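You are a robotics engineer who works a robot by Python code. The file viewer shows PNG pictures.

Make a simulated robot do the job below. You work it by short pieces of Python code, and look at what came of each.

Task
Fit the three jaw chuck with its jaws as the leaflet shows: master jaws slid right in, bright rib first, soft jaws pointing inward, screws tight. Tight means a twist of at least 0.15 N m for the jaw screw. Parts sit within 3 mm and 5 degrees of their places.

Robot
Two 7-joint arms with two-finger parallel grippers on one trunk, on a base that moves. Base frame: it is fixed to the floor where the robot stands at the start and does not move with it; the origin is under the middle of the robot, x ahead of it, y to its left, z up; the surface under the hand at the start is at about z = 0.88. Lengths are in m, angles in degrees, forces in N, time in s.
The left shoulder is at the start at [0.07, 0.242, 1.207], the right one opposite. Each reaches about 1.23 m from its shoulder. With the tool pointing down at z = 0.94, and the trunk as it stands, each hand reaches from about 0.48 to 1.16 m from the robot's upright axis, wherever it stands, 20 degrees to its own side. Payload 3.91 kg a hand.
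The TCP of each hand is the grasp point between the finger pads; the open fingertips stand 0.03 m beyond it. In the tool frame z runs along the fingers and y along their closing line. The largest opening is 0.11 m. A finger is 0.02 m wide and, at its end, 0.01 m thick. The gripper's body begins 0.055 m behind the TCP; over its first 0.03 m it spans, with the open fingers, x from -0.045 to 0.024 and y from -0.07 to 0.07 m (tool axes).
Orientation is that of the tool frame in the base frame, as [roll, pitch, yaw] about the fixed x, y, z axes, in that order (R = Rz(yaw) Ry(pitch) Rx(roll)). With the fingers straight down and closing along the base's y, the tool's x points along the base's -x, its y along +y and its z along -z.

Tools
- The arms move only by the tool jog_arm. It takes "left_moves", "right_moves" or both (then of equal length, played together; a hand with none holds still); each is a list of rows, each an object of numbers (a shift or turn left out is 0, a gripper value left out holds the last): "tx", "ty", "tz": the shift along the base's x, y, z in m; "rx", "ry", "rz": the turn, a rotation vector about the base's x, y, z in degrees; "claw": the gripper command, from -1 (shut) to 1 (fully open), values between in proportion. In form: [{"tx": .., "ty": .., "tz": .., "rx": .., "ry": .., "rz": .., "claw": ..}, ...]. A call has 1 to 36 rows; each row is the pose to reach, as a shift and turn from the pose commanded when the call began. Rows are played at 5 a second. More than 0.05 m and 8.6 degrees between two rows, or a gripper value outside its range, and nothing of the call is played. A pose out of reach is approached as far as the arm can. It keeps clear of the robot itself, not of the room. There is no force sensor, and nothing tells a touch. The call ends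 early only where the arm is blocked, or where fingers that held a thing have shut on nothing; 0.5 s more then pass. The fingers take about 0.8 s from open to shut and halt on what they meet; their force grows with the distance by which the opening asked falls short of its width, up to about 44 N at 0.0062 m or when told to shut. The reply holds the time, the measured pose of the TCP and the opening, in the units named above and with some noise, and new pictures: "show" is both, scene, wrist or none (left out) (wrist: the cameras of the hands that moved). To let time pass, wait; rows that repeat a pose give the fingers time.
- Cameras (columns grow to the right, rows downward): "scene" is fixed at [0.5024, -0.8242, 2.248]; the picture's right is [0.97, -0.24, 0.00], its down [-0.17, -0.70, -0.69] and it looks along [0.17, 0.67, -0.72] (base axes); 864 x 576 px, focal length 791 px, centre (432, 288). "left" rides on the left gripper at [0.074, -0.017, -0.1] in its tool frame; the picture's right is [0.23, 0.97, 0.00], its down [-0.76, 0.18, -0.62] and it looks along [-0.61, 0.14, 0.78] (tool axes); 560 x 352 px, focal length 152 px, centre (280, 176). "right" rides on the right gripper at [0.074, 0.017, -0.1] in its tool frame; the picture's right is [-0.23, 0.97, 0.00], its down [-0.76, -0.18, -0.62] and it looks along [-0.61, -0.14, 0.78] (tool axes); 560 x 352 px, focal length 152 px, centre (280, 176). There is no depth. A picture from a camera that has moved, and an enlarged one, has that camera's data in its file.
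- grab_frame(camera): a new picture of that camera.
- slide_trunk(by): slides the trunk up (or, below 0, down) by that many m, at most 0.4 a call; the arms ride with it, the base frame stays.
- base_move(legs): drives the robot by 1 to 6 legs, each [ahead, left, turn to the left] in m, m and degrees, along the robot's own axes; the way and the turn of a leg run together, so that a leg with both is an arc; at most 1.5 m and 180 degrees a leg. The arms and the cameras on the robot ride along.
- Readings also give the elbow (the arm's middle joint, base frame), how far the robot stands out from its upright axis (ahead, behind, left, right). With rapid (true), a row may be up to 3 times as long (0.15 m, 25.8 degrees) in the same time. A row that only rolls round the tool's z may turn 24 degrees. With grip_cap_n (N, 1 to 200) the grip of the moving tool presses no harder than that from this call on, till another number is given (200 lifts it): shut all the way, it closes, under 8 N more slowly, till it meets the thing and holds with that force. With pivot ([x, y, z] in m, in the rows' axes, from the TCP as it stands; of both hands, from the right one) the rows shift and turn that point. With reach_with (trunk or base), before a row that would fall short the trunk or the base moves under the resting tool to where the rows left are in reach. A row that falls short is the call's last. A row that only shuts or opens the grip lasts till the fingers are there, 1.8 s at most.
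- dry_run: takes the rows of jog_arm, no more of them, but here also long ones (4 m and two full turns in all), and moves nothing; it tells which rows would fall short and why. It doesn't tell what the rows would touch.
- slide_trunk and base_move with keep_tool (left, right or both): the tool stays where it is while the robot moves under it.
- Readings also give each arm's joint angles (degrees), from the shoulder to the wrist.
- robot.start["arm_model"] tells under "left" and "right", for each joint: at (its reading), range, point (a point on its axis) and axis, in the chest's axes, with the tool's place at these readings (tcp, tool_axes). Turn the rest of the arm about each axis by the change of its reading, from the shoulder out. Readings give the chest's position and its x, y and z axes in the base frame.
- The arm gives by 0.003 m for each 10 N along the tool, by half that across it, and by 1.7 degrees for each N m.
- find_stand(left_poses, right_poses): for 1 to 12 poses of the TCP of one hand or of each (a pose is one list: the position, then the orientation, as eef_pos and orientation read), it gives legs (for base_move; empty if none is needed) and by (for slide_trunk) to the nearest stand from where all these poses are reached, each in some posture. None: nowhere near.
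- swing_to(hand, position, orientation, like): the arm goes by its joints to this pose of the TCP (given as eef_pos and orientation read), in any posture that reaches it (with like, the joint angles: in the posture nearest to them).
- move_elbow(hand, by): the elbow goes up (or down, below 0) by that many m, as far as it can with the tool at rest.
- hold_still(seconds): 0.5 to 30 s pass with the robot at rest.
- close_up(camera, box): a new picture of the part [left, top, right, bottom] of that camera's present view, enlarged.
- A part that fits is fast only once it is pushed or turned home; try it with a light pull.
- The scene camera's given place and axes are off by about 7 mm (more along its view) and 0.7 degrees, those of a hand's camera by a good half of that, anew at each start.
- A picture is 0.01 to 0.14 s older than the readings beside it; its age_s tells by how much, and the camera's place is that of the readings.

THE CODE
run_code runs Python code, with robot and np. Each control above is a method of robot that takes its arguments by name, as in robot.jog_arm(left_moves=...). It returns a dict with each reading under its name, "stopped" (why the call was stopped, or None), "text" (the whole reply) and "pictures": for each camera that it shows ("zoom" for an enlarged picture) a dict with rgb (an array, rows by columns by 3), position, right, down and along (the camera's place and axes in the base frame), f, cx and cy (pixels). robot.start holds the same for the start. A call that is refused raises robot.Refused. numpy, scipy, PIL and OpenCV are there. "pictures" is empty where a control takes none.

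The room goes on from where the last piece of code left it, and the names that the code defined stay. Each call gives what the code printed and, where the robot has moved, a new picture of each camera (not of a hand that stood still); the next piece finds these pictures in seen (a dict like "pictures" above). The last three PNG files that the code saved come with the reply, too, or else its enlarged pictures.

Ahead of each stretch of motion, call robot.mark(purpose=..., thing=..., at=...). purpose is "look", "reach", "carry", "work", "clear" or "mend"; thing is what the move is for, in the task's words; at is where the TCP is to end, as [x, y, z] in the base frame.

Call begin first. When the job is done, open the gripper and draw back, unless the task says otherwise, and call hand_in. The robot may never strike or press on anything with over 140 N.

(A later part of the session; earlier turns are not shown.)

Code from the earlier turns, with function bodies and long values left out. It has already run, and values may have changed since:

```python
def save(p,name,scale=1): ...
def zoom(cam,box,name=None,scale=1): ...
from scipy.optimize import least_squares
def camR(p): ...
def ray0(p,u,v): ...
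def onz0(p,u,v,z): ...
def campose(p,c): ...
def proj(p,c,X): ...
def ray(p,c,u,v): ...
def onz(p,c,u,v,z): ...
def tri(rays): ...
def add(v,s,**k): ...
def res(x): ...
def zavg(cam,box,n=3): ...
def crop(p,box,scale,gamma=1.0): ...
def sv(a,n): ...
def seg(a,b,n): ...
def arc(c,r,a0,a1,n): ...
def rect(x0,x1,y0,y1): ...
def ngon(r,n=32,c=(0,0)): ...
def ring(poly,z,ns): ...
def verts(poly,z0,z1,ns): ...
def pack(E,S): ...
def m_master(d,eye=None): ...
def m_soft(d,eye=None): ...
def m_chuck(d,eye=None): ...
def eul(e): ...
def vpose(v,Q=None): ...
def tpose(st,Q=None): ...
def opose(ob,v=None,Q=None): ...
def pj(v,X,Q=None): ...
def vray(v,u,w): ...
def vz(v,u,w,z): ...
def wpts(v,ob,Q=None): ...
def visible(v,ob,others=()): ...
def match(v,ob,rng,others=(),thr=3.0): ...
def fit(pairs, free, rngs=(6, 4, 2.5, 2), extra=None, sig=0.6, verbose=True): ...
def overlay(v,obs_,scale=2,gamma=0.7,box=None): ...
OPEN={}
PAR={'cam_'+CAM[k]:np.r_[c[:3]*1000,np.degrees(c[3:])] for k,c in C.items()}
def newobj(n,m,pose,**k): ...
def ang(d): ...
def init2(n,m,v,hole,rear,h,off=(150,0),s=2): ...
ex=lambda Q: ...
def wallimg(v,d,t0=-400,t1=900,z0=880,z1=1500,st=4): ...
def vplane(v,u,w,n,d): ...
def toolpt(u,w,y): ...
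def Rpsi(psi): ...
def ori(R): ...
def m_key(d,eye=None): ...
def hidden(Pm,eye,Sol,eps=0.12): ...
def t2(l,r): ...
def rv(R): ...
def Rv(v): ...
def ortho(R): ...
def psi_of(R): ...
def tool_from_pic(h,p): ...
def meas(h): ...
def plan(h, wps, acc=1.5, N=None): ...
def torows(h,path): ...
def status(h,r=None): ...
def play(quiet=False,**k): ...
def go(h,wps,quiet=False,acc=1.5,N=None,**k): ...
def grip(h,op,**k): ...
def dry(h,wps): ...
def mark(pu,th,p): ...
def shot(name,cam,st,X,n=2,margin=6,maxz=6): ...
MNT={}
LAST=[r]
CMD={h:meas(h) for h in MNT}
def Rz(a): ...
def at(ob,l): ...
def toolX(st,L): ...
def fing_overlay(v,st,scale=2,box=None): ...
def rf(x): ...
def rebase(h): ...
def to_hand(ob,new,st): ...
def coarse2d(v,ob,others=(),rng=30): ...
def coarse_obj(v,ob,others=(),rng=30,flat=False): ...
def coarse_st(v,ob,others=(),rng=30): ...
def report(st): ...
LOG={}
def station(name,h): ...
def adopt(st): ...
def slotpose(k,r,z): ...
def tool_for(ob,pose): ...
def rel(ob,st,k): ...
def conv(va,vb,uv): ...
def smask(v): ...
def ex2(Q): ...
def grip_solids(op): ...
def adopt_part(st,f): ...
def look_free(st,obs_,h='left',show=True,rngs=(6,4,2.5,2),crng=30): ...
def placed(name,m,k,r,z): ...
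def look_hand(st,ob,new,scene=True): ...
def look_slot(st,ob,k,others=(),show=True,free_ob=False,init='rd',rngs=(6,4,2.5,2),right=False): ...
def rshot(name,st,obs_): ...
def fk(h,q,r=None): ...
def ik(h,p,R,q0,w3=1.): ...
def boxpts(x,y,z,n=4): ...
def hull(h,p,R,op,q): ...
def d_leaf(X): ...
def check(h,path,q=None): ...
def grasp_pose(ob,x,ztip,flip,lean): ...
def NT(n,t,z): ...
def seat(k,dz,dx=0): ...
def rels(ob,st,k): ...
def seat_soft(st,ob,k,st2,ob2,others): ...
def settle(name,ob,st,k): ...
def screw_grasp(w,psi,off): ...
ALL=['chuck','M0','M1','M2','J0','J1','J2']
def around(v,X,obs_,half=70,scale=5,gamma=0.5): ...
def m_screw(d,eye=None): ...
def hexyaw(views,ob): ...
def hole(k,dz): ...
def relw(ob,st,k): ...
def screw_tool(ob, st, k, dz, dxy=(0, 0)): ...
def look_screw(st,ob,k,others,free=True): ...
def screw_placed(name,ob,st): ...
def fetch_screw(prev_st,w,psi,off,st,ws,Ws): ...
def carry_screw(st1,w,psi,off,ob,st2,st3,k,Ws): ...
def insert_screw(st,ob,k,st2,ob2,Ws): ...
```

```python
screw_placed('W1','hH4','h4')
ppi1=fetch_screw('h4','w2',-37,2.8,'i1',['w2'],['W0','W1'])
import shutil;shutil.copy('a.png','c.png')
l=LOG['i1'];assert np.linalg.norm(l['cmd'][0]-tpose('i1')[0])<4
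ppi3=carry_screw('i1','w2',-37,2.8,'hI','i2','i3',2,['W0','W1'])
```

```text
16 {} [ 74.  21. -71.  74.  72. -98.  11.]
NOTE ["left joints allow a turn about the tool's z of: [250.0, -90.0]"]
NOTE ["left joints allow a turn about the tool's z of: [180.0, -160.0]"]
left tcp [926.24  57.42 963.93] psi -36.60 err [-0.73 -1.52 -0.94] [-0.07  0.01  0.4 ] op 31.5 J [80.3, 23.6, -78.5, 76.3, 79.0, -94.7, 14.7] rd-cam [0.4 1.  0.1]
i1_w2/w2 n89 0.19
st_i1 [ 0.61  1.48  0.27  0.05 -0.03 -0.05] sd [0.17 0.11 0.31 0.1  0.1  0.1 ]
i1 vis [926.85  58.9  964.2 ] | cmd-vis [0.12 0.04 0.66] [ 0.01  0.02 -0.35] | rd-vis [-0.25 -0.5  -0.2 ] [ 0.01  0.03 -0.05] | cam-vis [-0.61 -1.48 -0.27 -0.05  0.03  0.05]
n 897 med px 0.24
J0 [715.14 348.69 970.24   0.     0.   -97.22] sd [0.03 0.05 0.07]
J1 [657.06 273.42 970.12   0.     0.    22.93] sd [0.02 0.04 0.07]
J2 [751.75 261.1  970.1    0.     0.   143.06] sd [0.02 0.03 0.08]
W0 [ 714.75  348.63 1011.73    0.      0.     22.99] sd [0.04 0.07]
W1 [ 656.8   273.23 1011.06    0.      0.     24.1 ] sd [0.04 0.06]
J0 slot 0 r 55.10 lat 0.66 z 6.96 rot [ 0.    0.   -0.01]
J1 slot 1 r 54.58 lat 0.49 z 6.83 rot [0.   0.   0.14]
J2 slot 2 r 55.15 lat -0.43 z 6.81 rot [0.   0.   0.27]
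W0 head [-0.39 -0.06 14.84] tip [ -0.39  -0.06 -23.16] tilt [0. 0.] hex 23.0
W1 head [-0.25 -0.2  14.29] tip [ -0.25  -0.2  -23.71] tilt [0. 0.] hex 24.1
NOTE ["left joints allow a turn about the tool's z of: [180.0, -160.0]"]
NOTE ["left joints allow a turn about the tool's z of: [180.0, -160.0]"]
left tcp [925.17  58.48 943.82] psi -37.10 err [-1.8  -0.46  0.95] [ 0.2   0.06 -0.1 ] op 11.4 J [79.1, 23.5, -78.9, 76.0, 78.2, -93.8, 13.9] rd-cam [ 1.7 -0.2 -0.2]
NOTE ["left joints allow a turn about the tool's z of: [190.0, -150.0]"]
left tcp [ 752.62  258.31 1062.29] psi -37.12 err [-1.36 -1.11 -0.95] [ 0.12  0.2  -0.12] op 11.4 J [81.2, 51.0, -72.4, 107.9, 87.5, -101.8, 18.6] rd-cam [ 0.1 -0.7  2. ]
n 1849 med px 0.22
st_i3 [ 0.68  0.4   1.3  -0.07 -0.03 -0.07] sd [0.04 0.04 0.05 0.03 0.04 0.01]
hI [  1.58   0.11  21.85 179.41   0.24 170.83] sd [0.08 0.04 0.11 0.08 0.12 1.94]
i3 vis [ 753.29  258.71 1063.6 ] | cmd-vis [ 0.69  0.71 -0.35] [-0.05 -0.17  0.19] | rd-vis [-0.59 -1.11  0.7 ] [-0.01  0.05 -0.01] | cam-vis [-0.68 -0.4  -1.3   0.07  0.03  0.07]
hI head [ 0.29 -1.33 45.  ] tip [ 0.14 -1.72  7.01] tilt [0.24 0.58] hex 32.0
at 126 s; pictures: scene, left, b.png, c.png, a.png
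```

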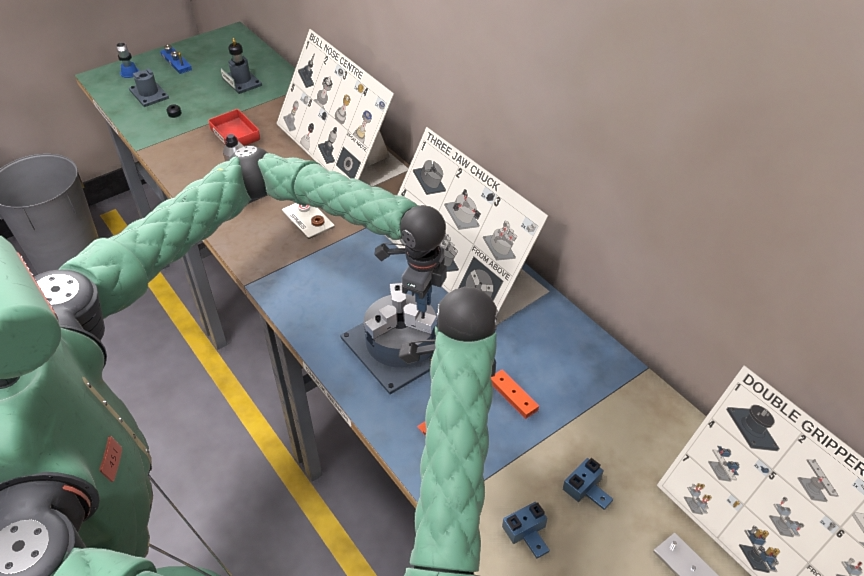

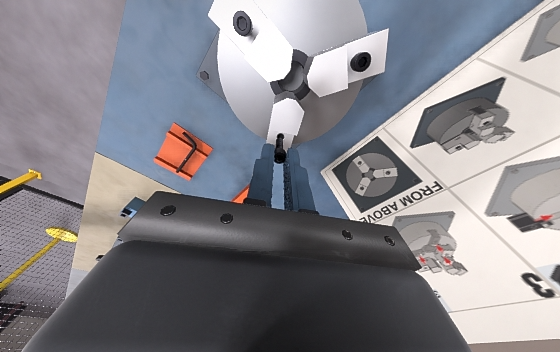

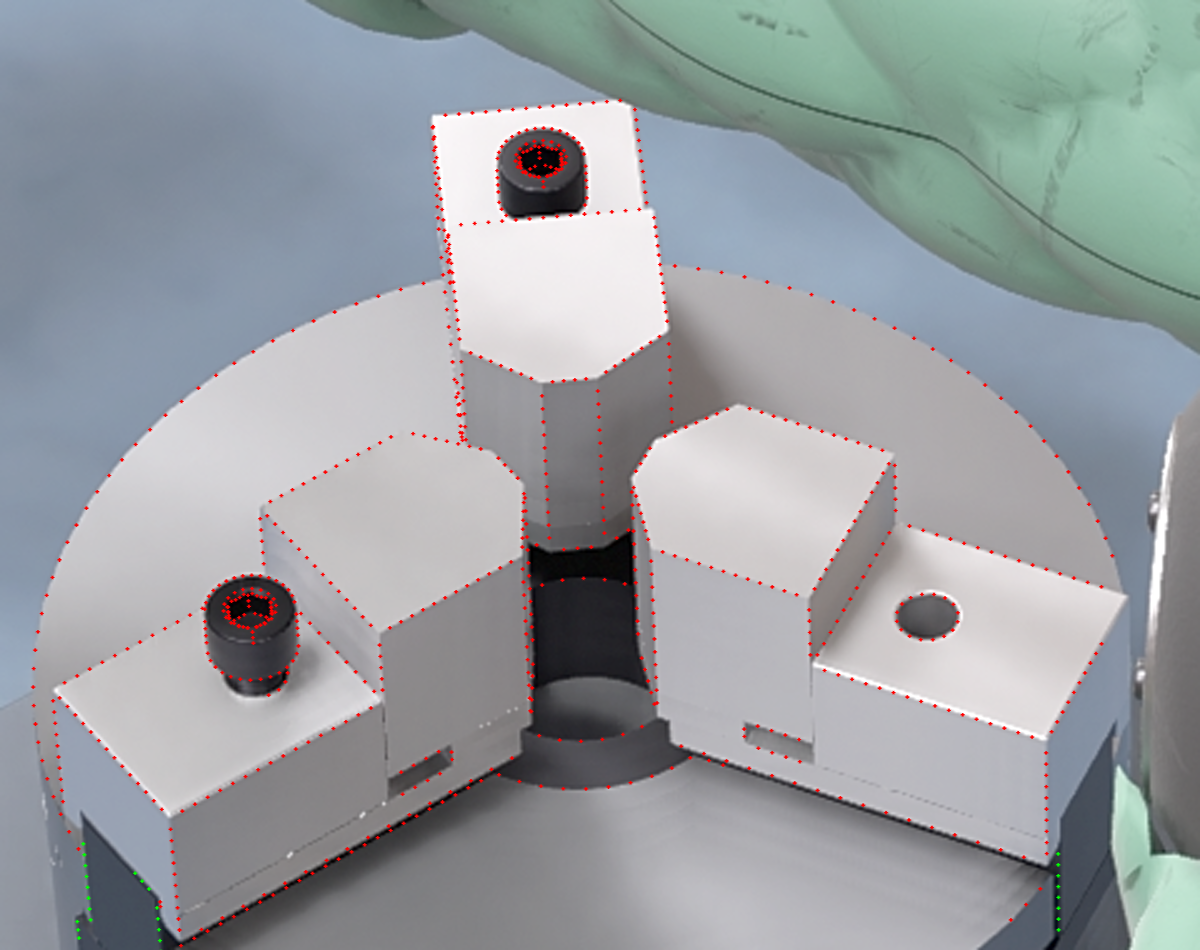

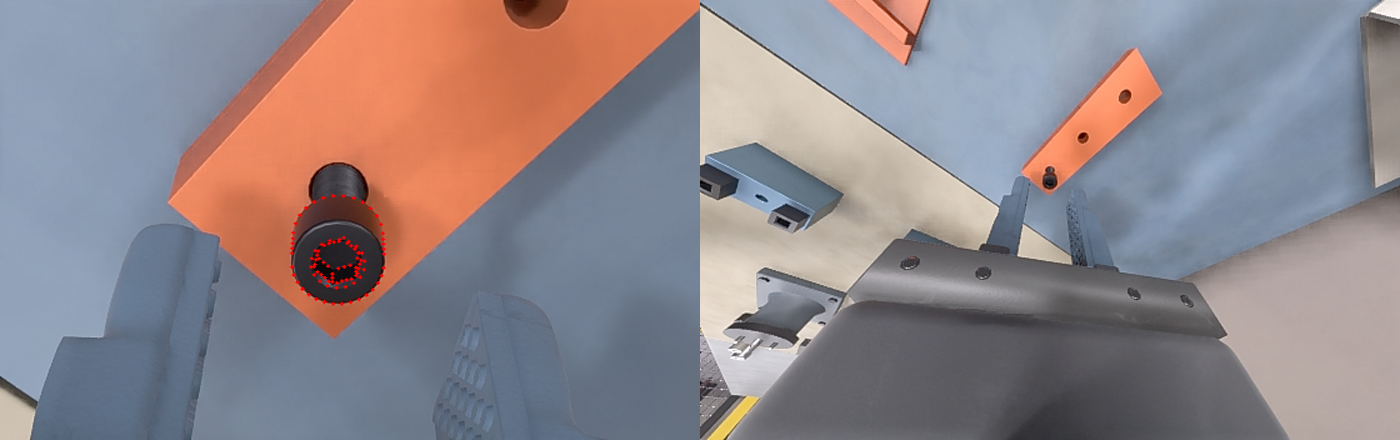

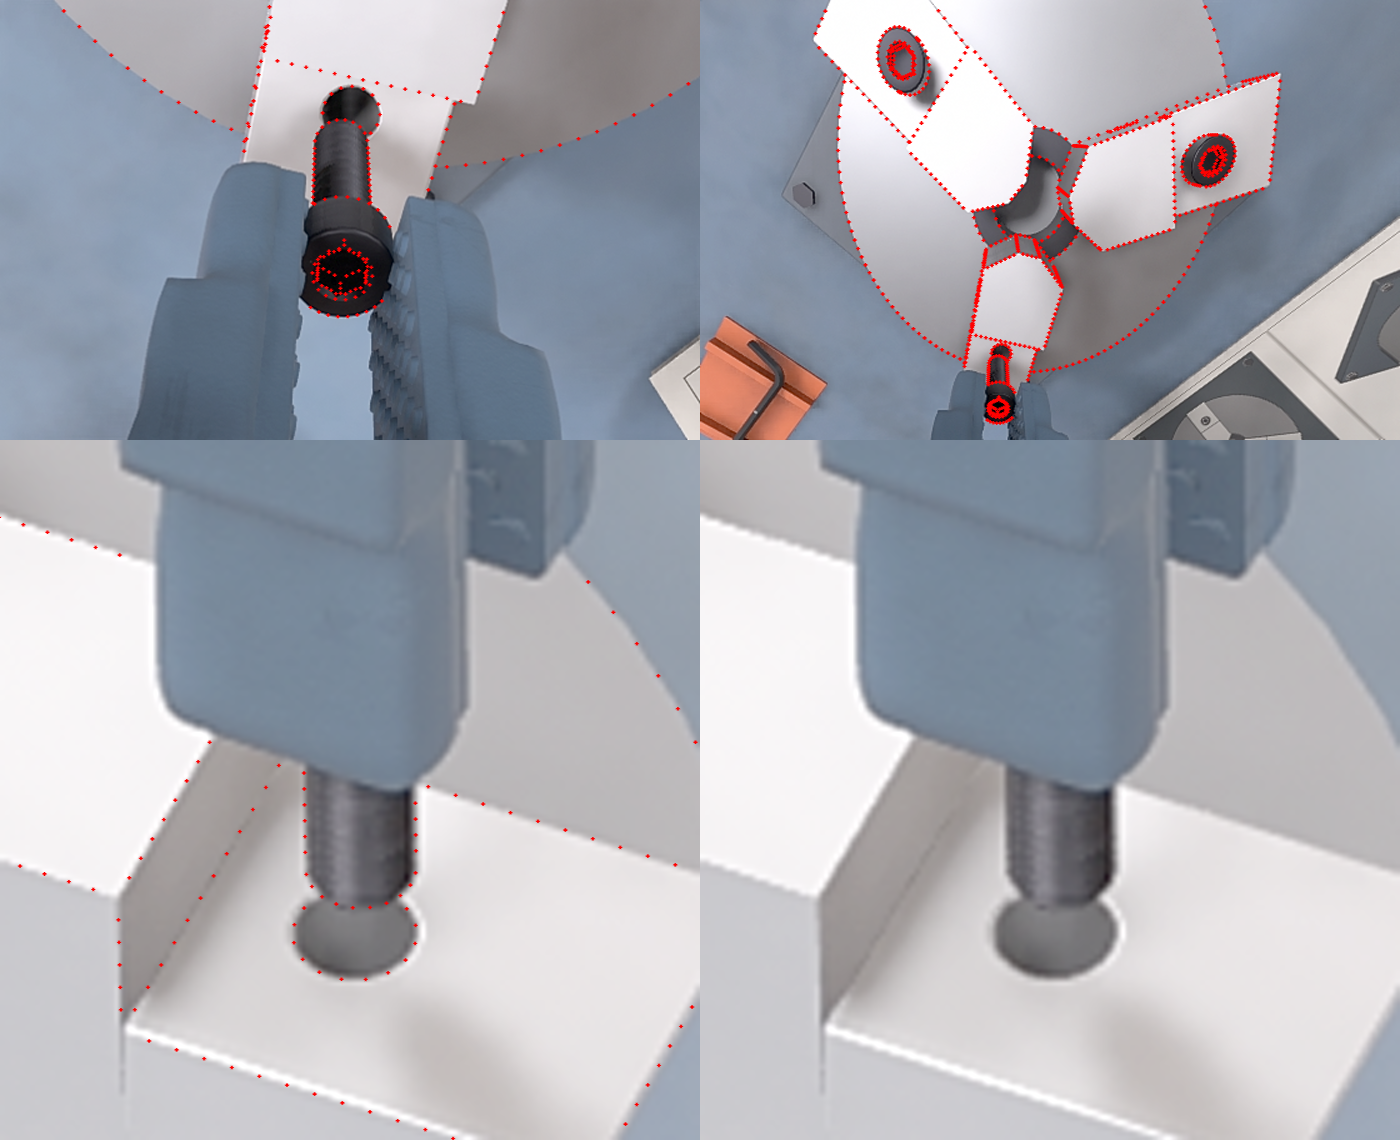

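```python
shot('i3_W0','left','i3',['W0'],3);shot('i3_W1','left','i3',['W1'],3);shot('i3_key','left','i3',['key'],3)
ppi4=insert_screw('i3','hI',2,'i4','hI4',['W0','W1'])
shot('i4_W0','left','i4',['W0'],3);shot('i4_W1','left','i4',['W1'],3)
L=ALL+['W0','W1']
pp={'i3_W0':L,'i3_W1':L,'i4_W0':L,'i4_W1':L,'i1_S':L,**ppi3}
fit(pp,{'st_i3':range(6),'W0':[0,1,2,5],'W1':[0,1,2,5],'J0':[0,1,2,5],'J1':[0,1,2,5]},rngs=(3,2,2));relw('W0',None,0);relw('W1',None,1)
sv(np.hstack([around('i4_'+w,PAR[w][:3],L,70,5) for w in('W0','W1')]),'b.png')
```

```text
[-0.263  -0.3293]
NOTE ["left joints allow a turn about the tool's z of: [190.0, -150.0]"]
left tcp [ 752.52  258.96 1033.71] psi -37.16 err [-0.12 -0.54  1.52] [-0.17  0.02  0.03] op 11.4 J [79.1, 51.2, -73.2, 108.2, 85.3, -100.1, 18.4] rd-cam [ 0.9 -0.8 -0.2]
n 1650 med px 0.37
st_i4 [ 0.42  0.47 -0.6  -0.09  0.09  0.07] sd [0.03 0.03 0.04 0.03 0.03 0.01]
hI4 [  1.81   0.07  21.27 179.11  -0.91 176.6 ] sd [0.24 0.07 0.4  0.74 0.56 1.75]
i4 vis [ 752.94  259.42 1033.1 ] | cmd-vis [-0.3   0.07 -0.92] [ 0.26 -0.11 -0.1 ] | rd-vis [ 0.46 -1.22  0.4 ] [ 0.07 -0.12 -0.01] | cam-vis [-0.42 -0.47  0.6   0.09 -0.09 -0.07]
hI4 head [-0.22 -0.4  15.09] tip [ -1.07  -0.31 -22.9 ] tilt [ 1.29 -0.13] hex 26.3
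n 3391 med px 0.25
st_i3 [ 0.74  0.51  1.26 -0.09 -0.01 -0.04] sd [0.03 0.03 0.04 0.02 0.02 0.01]
W0 [ 714.79  348.97 1011.5     0.      0.     22.45] sd [0.02 0.03 0.07 0.51]
W1 [ 656.88  273.19 1011.09    0.      0.     24.7 ] sd [0.01 0.01 0.03 0.56]
J0 [715.09 348.79 970.12   0.     0.   -97.11] sd [0.01 0.02 0.05 0.03]
J1 [657.11 273.56 969.97   0.     0.    23.01] sd [0.01 0.01 0.03 0.03]
W0 head [-0.3   0.18 14.73] tip [ -0.3    0.18 -23.27] tilt [0. 0.] hex 22.4
W1 head [-0.23 -0.36 14.47] tip [ -0.23  -0.36 -23.53] tilt [0. 0.] hex 24.7
at 129 s; pictures: scene, left, a.png, b.png
```

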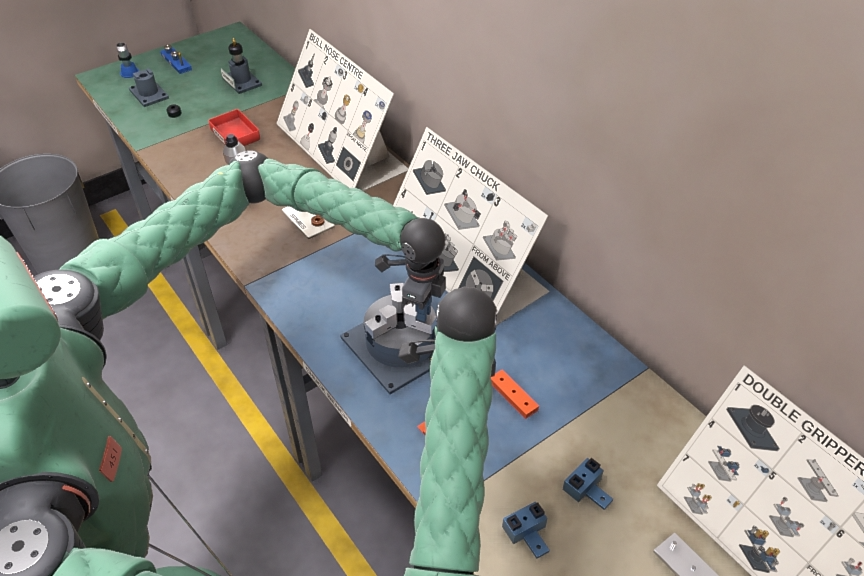

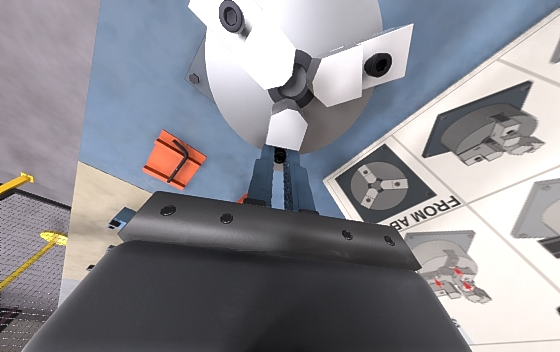

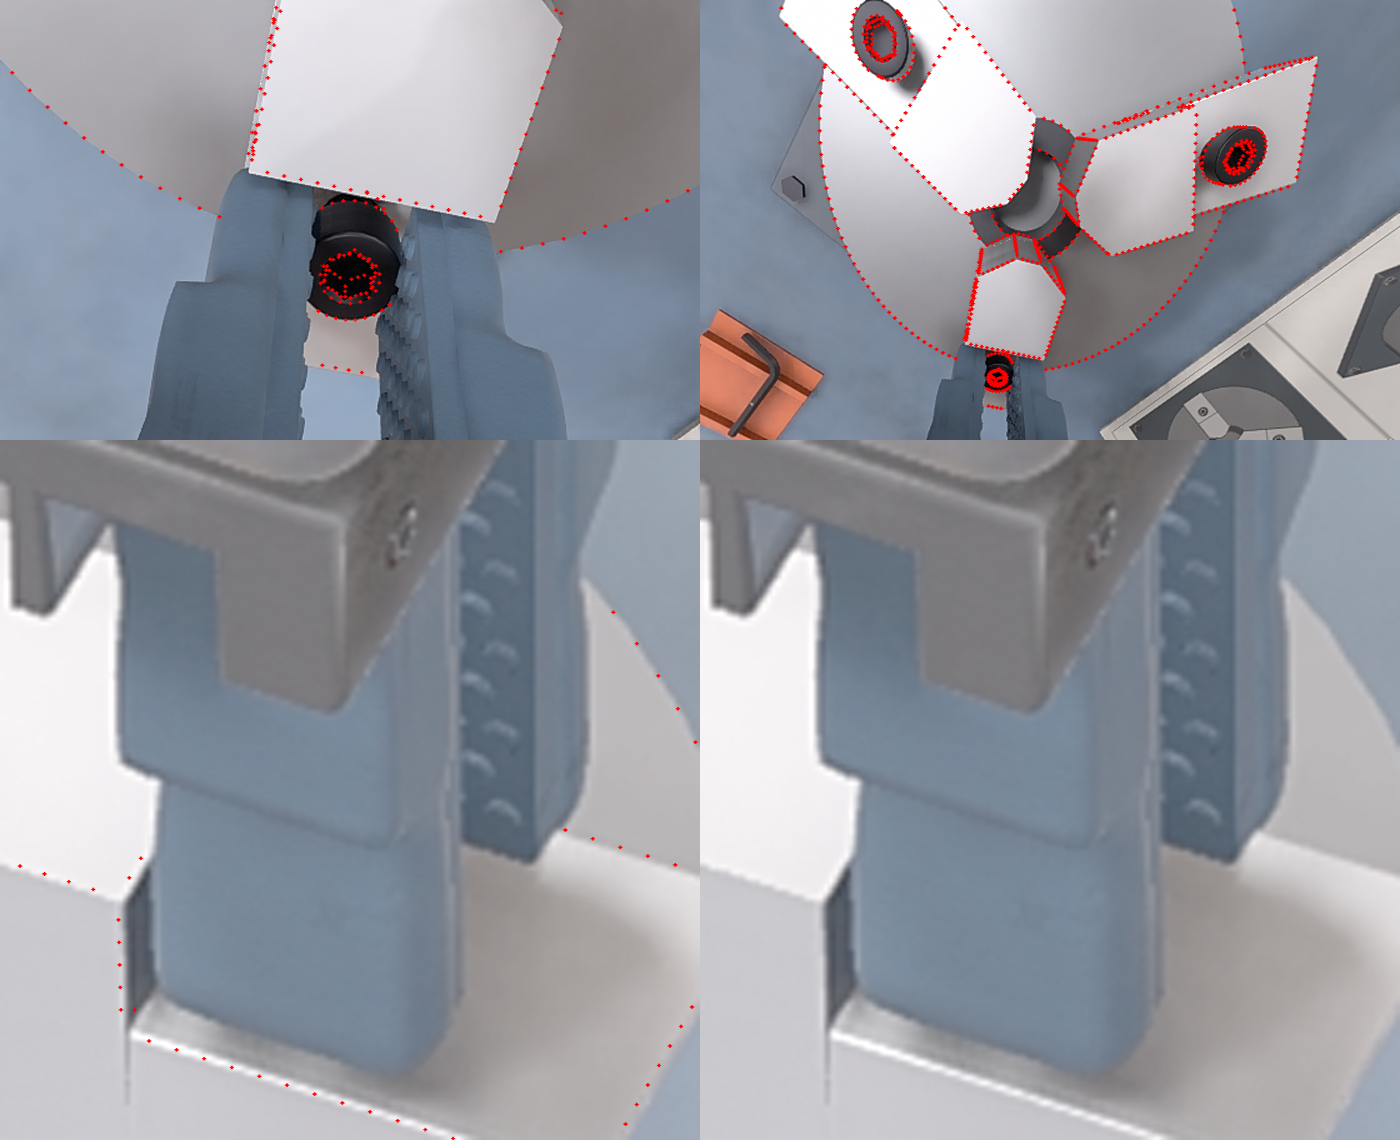

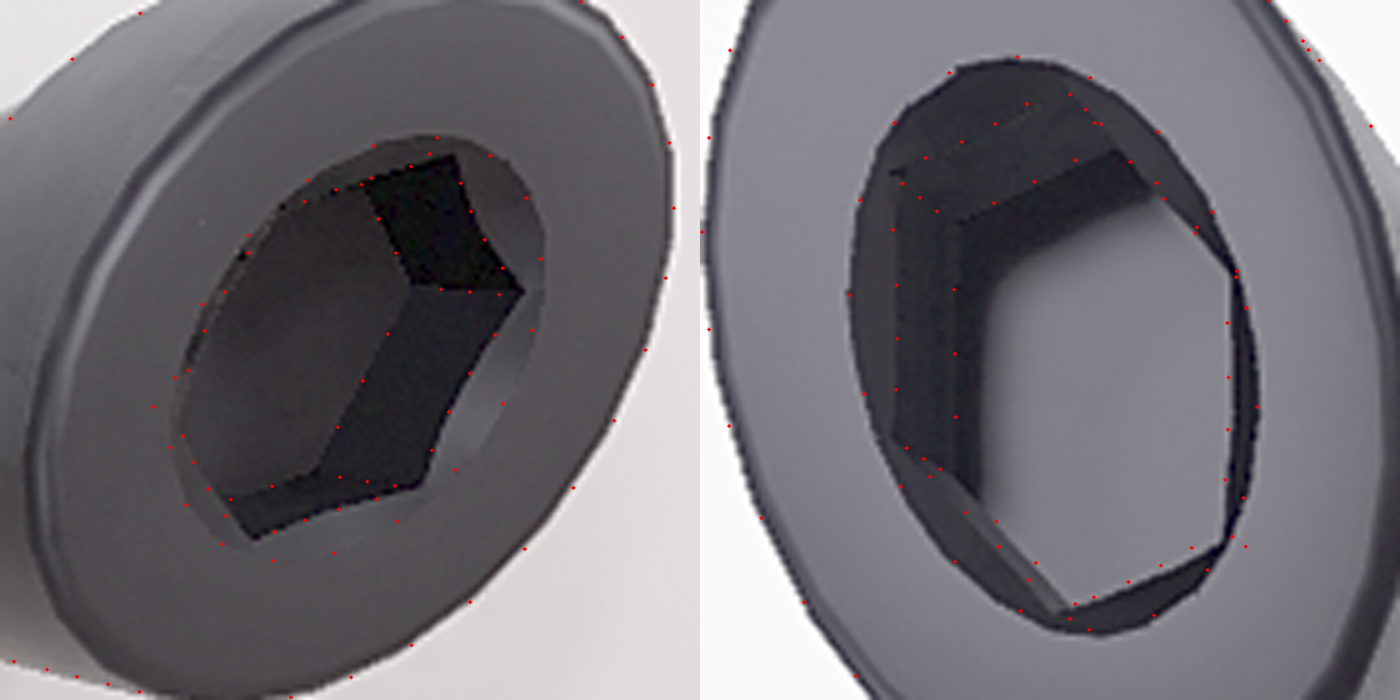

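```python
screw_placed('W2','hI4','i4');PAR['W2'][5]=23.3
adopt_part('i4',1.0);p0,R0=CMD['left']
mark('clear','jaw screw',p0+[0,0,90]);grip('left',24,quiet=True)
r=robot.slide_trunk(by=0.09);LAST[0]=r;print(r['text'])
def reread(h):
    t,R=meas(h);r=LAST[0];CMD[h]=((t+np.array(r[h+'_eef_pos'])*1000)/2,ortho(R+eul(r[h+'_orientation'])))
reread('left');reread('right')
WS=['W0','W1','W2'];EV=ALL+WS
station('j1','left');shot('j1_ch','left','j1',ALL,3)
for w in WS+['key']: shot('j1_'+w,'left','j1',[w],3)
coarse_st('j1_ch','chuck',EV,15)
pp={'j1_ch':EV,'j1_W0':EV,'j1_W1':EV,'j1_W2':EV}
fit(pp,{'st_j1':range(6),'J2':[0,1,5],'W2':[0,1,5]},verbose=1);report('j1')
fit({'j1_key':['key'],'i3_key':['key'],'L_key':['key'],'R_key':['key']},{'key':range(6),'d_key':range(4)},verbose=2)
sv(np.vstack([np.hstack([overlay('j1_ch',EV,1.25),overlay('j1_key',['key'],1.25)])]),'a.png')
KEY0=PAR['key'].copy()
Rk=eul(KEY0[3:]);Rkt=np.c_[[-1,0,0],[0,-np.cos(np.pi/6),.5],[0,.5,np.cos(np.pi/6)]];print(np.linalg.det(Rkt))
RgK=Rk@Rkt.T;gK=at('key',[70,0,0])-24*RgK[:,2];print(gK,RgK)
p0,R0=CMD['right']
wpsR=[dict(p=gK-110*RgK[:,2],R=RgK,op=34,b=30),dict(p=gK-32*RgK[:,2],R=RgK,op=26,v=25)]
def Rhand(phi):
    z=Rz(phi)@[1,0,0];x=np.array([0,0,1.]);return np.c_[x,np.cross(z,x),z]
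HO=np.array([725,120,1005.]);RH=Rhand(83);gH=HO+[0,0,21]-24*RH[:,2]
w2_=[dict(p=gK,R=RgK),dict(p=gK+[0,0,50],b=20),dict(p=gH,R=RH)]
print(dry('right',wpsR+w2_));q=check('right',plan('right',wpsR+w2_[:1]));print(fk('right',q)[2]);q=check('right',plan('right',wpsR+w2_));print(fk('right',q)[2])
```

```text
NOTE ["left joints allow a turn about the tool's z of: [190.0, -150.0]"]
time_s: 131.1
left_eef_pos: [0.7526, 0.2589, 1.1193]
left_orientation: [179.7, -0.3, 142.8]
left_opening: 0.0246
left_joint angles: [79.8, 51.3, -74.2, 108.2, 85.7, -99.5, 18.4]
left_elbow: [0.4306, 0.6427, 1.2394]
right_eef_pos: [0.7291, -0.1248, 1.32]
right_orientation: [-179.9, -0.1, 180.0]
right_opening: 0.1102
right_joint angles: [88.7, 36.2, -63.2, 105.0, -84.4, 115.3, -110.3]
right_elbow: [0.5276, -0.5361, 1.3002]
trunk travel left (down, up): [-0.742, 0.198]
robot x, y, heading: [0.0008, -0.0035, 0.1]
stands out: [0.814, 0.27, 0.734, 0.627]
chest position: [0.0138, 0.0001, 1.2947]
chest axes: [[0.9999, 0.0, -0.0102], [0.0, 1.0, -0.0009], [0.0102, 0.0009, 0.9999]]
n 1638 med px 0.21
st_j1 [ 0.74  1.79 -2.09 -0.03 -0.01 -0.01] sd [0.04 0.05 0.03 0.02 0.02 0.01]
J2 [752.07 260.67 970.1    0.     0.   143.28] sd [0.03 0.02 0.05]
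W2 [ 751.51  260.53 1011.84    0.      0.     22.51] sd [0.03 0.03 1.36]
j1 vis [ 753.34  259.55 1119.72] | cmd-vis [-0.74 -1.22  0.84] [ 0.04 -0.03 -0.02] | rd-vis [-0.74 -0.65 -0.42] [ 0.05 -0.08 -0.05] | cam-vis [-0.74 -1.79  2.09  0.03  0.01  0.01]
j1_key/key n181 0.36; i3_key/key n180 0.13; L_key/key n178 0.34; R_key/key n187 0.22
key [ 743.83   86.53  895.15 -162.34    0.28  -69.4 ] sd [0.03 0.02 0.06 0.16 0.07 0.03]
d_key [91.51 32.42  2.99  9.95] sd [0.08 0.06 0.01 0.12]
1.0
[773.3006  22.7004 918.2544] [[-0.3518  0.9141 -0.2017]
 [ 0.9361  0.3447 -0.0708]
 [ 0.0048 -0.2137 -0.9769]]
every row is in reach
15 {} [  57.   16.  -63.   86. -115.  111.  -50.]
[[  73.0068 -158.4994 1295.1388]
 [  73.0048 -245.0995 1295.0169]
 [ 203.6738 -291.1391 1210.6825]
 [ 525.6971 -366.6274 1022.7469]
 [ 636.6353 -246.4705 1035.158 ]
 [ 811.6877   36.1856 1103.8752]
 [ 800.5409   32.2362 1050.154 ]]
28 {} [ 46.  33. -63. 104. -53.  24. -70.]
[[  73.0068 -158.4994 1295.1388]
 [  73.0046 -245.0995 1295.017 ]
 [ 171.2949 -332.6489 1200.2517]
 [ 425.3457 -508.9846  978.709 ]
 [ 531.8446 -384.2595  979.4916]
 [ 699.0006  -92.4426 1025.9844]
 [ 705.6254  -37.8355 1025.9777]]
at 131 s; pictures: scene, right, left, a.png
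```

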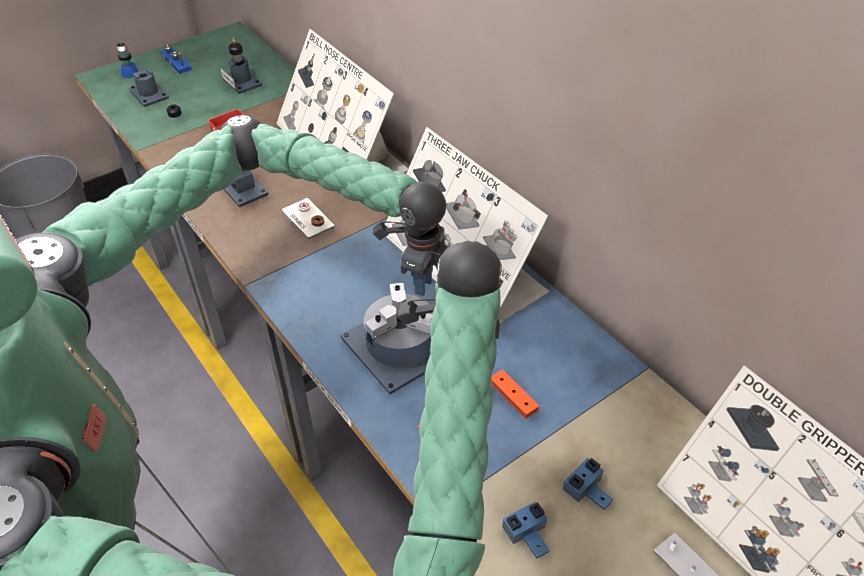

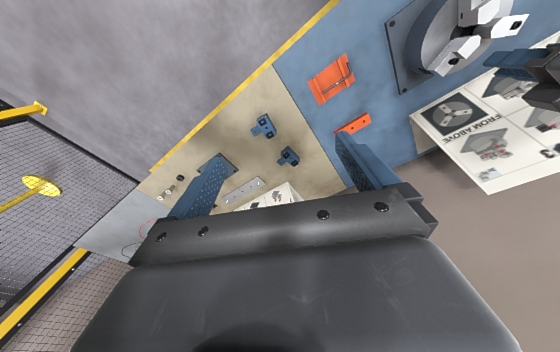

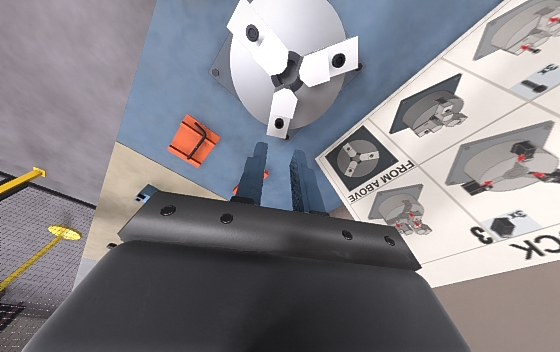

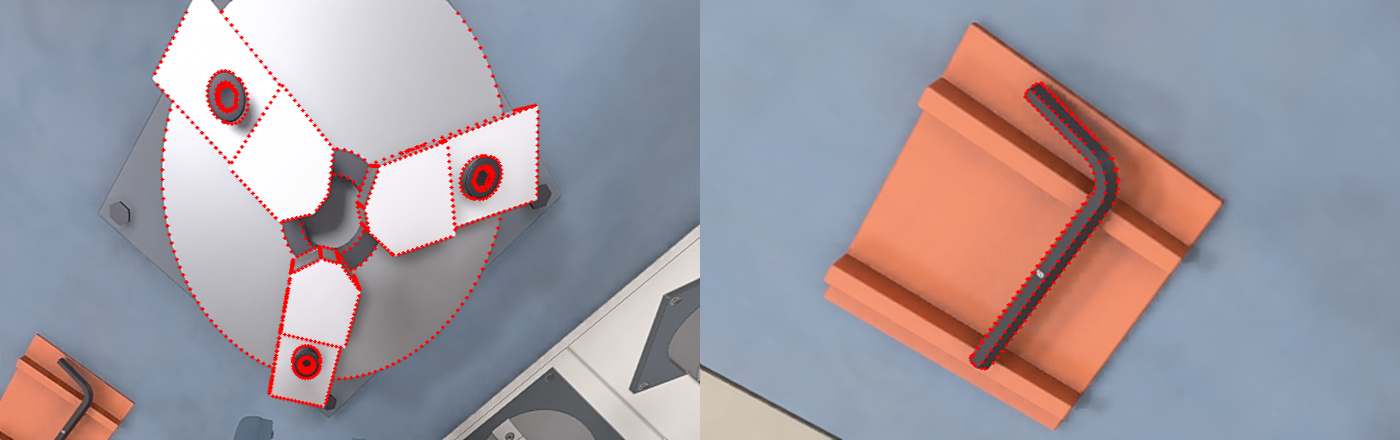

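```python
adopt('j1')
mark('reach','hex key',gK);go('right',wpsR)
print(LAST[0]['right_elbow'])
ppk1=look_free('k1',['key'],h='right')
shot('k1_f','right','k1',toolX('k1',[[10,-26,30],[10,26,30],[-10,0,0]]));sv(fing_overlay('k1_f','k1',2.5),'b.png')
```

```text
NOTE ["right joints allow a turn about the tool's z of: [220.0, -120.0]"]
right tcp [777.1   23.25 953.51] psi -69.45 err [-2.65 -1.72  4.  ] [-0.16  0.04 -0.05] op 26.2 J [82.9, 21.4, -96.1, 88.2, -87.7, 89.3, -43.6] rd-cam [ 1.1  1.9 -1.2]
[0.5823, -0.4061, 1.2256]
k1_key/key n180 0.19
st_k1 [ 0.42  1.42  0.69  0.06  0.01 -0.01] sd [0.1  0.11 0.2  0.09 0.09 0.05]
k1 vis [777.53  24.67 954.21] | cmd-vis [ 2.23  0.29 -4.69] [ 0.1  -0.04  0.06] | rd-vis [ 0.67  0.43 -1.91] [-0.03  0.09 -0.04] | cam-vis [-0.42 -1.42 -0.69 -0.06 -0.01  0.01]
at 135 s; pictures: scene, right, a.png, b.png
```

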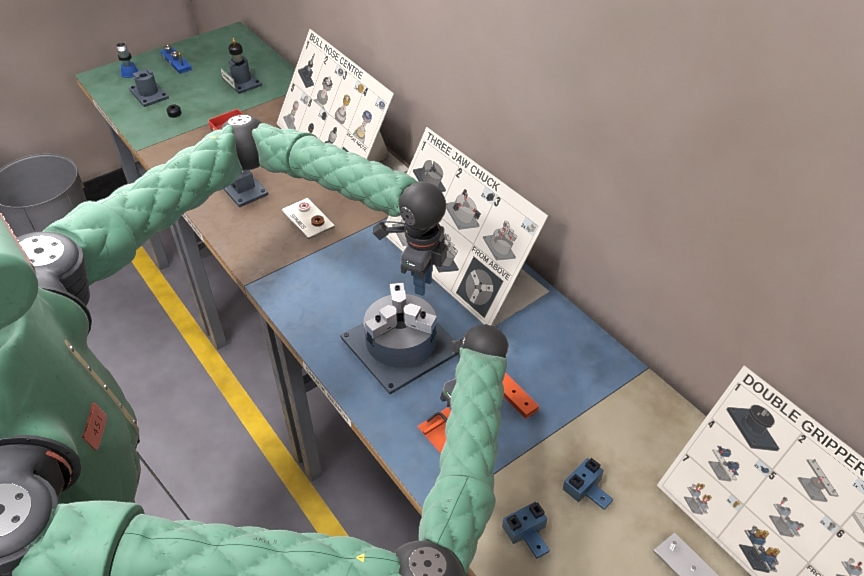

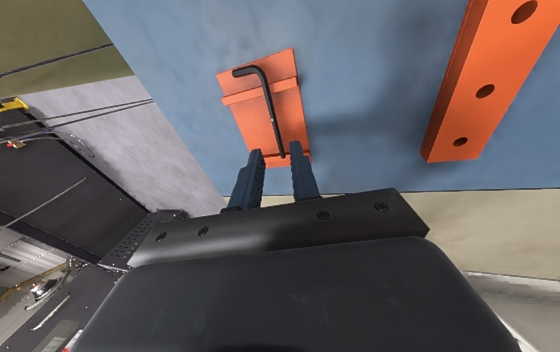

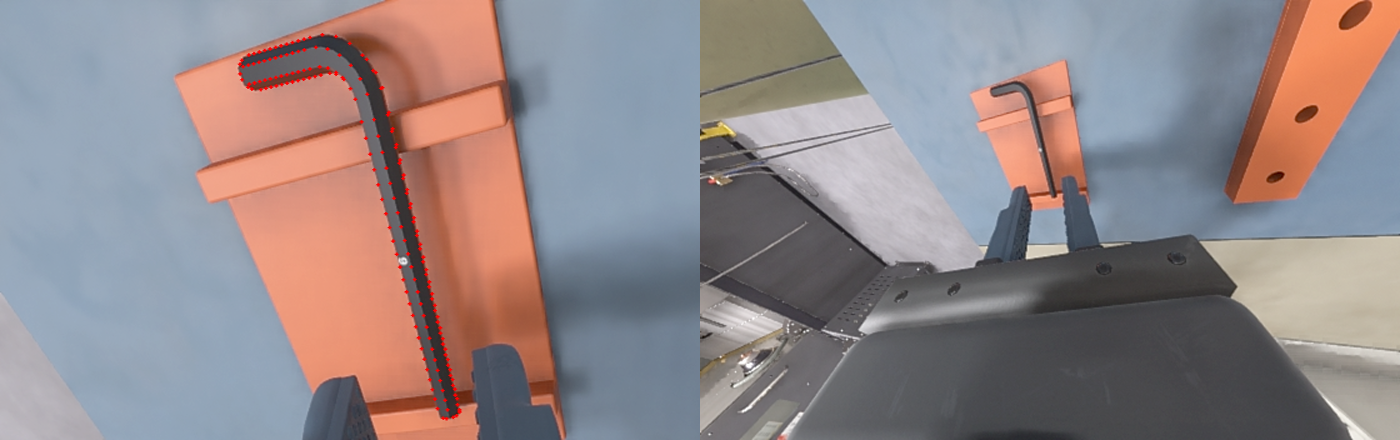

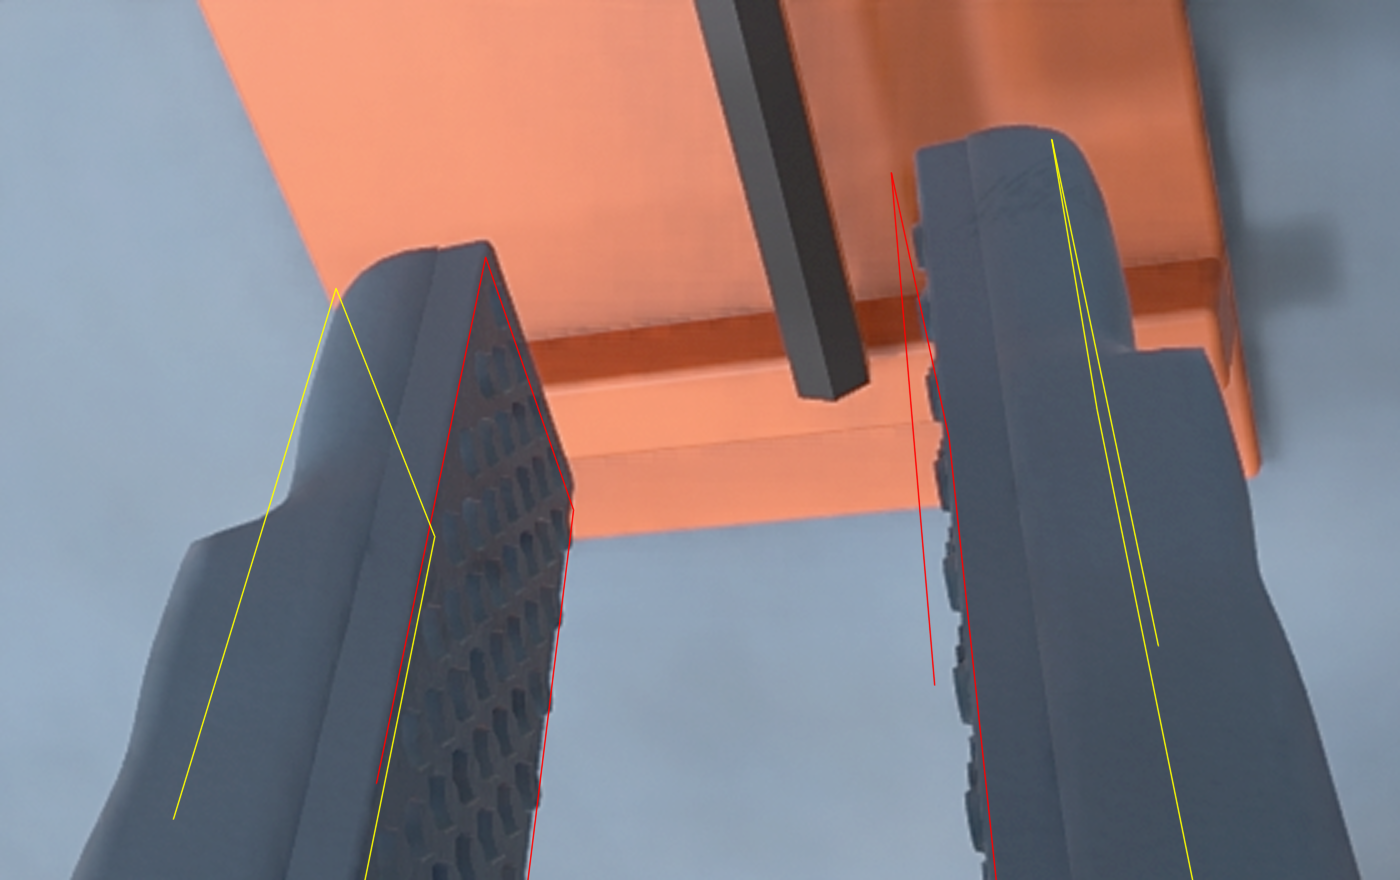

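```python
fo=[('k1_f','k1',-1,1,488,241),('k1_f','k1',-1,-1,574,485),('k1_f','k1',1,1,916,152)]
OPEN['R0']=110.2;fo+=[('R_wall','R0',1,1,30*1.25,158*1.25),('R_wall','R0',1,-1,30*1.25,248*1.25)]
s=least_squares(lambda x:rf([*x,.78,9.43]),[0,0,0.]);print(s.x,s.fun);off=s.x+[0,0,.4]
t,R=tpose('k1');PAR['cam_right'][:3]-=MNT['right'][1].T@off
for s_ in('k1','R0','R1'): PAR['st_'+s_][:3]+=tpose(s_)[1]@off
report('k1');adopt('k1');ARM=None
go('right',[dict(p=gK-14*RgK[:,2],R=RgK,op=20,v=12,b=4),dict(p=gK,R=RgK,op=20,v=8)],quiet=True)
grip('right',0)
station('k2','right');to_hand('key','rK','k2');print(PAR['rK'])
shot('k2_h','right','k2',['rK']);coarse_obj('k2_h','rK',rng=12);fit({'k2_h':['rK']},{'rK':range(6)},verbose=2)
z=shot('k2_L','left','k2',['rK']);z['st']='j1'
sv(np.hstack([overlay('k2_h',['rK'],1.25),overlay('k2_L',['rK'],1.25)]),'a.png')
shot('k2_S','scene','j1',ALL,3);fit({'k2_S':EV,'j1_ch':EV,'j1_W0':EV,'j1_W1':EV,'j1_W2':EV},{'st_j1':range(6),**{k:[0,1,2,5] for k in WS+['J0','J1','J2']}},rngs=(3,2));[relw(k,None,int(k[1])) for k in WS]
sv(overlay('k2_S',EV,1.6),'b.png')
```

```text
[0.8507 0.9419 1.327 ] [ 0.3428  0.7334 -1.0075 -1.1665  0.378   0.5266  0.2079  0.0159  0.2786 -0.4985]
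k1 vis [777.74  25.67 952.32] | cmd-vis [ 2.01 -0.7  -2.81] [ 0.1  -0.04  0.06] | rd-vis [ 0.46 -0.57 -0.02] [-0.03  0.09 -0.04] | cam-vis [-0.64 -2.42  1.19 -0.06 -0.01  0.01]
NOTE ["right joints allow a turn about the tool's z of: [220.0, -120.0]"]
NOTE ["right joints allow a turn about the tool's z of: [220.0, -120.0]"]
right tcp [772.67  20.92 919.14] psi -69.41 err [-0.63 -1.78  0.89] [-0.17  0.09 -0.01] op 5.1 J [81.0, 21.4, -97.1, 87.8, -89.5, 87.5, -43.9] rd-cam [ 0.   0.9 -0.3]
[ 70.  -0.  24.  30.   0. 180.]
k2_h/rK n140 0.12
rK [ 69.69   0.41  25.2   28.83  -0.04 180.44] sd [0.05 0.11 0.6  0.32 0.2  0.08]
n 2694 med px 0.21
st_j1 [ 0.63  1.59 -2.01  0.02 -0.03 -0.04] sd [0.05 0.09 0.04 0.03 0.02 0.02]
W0 [ 714.82  349.   1011.37    0.      0.     22.43] sd [0.03 0.05 0.1  0.93]
W1 [ 656.8   273.14 1011.2     0.      0.     24.96] sd [0.02 0.04 0.07 0.99]
W2 [ 751.65  260.33 1011.25    0.      0.     22.46] sd [0.03 0.04 0.06 1.19]
J0 [715.1  348.73 970.15   0.     0.   -97.18] sd [0.02 0.04 0.07 0.03]
J1 [657.07 273.5  970.07   0.     0.    23.  ] sd [0.02 0.04 0.05 0.04]
J2 [752.   260.57 970.1    0.     0.   143.22] sd [0.02 0.04 0.05 0.04]
W0 head [-0.28  0.27 14.57] tip [ -0.28   0.27 -23.43] tilt [0. 0.] hex 22.4
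W1 head [-0.28 -0.36 14.48] tip [ -0.28  -0.36 -23.52] tilt [0. 0.] hex 25.0
W2 head [-0.34 -0.24 14.51] tip [ -0.34  -0.24 -23.49] tilt [0. 0.] hex 22.5
at 137 s; pictures: scene, right, a.png, b.png
```

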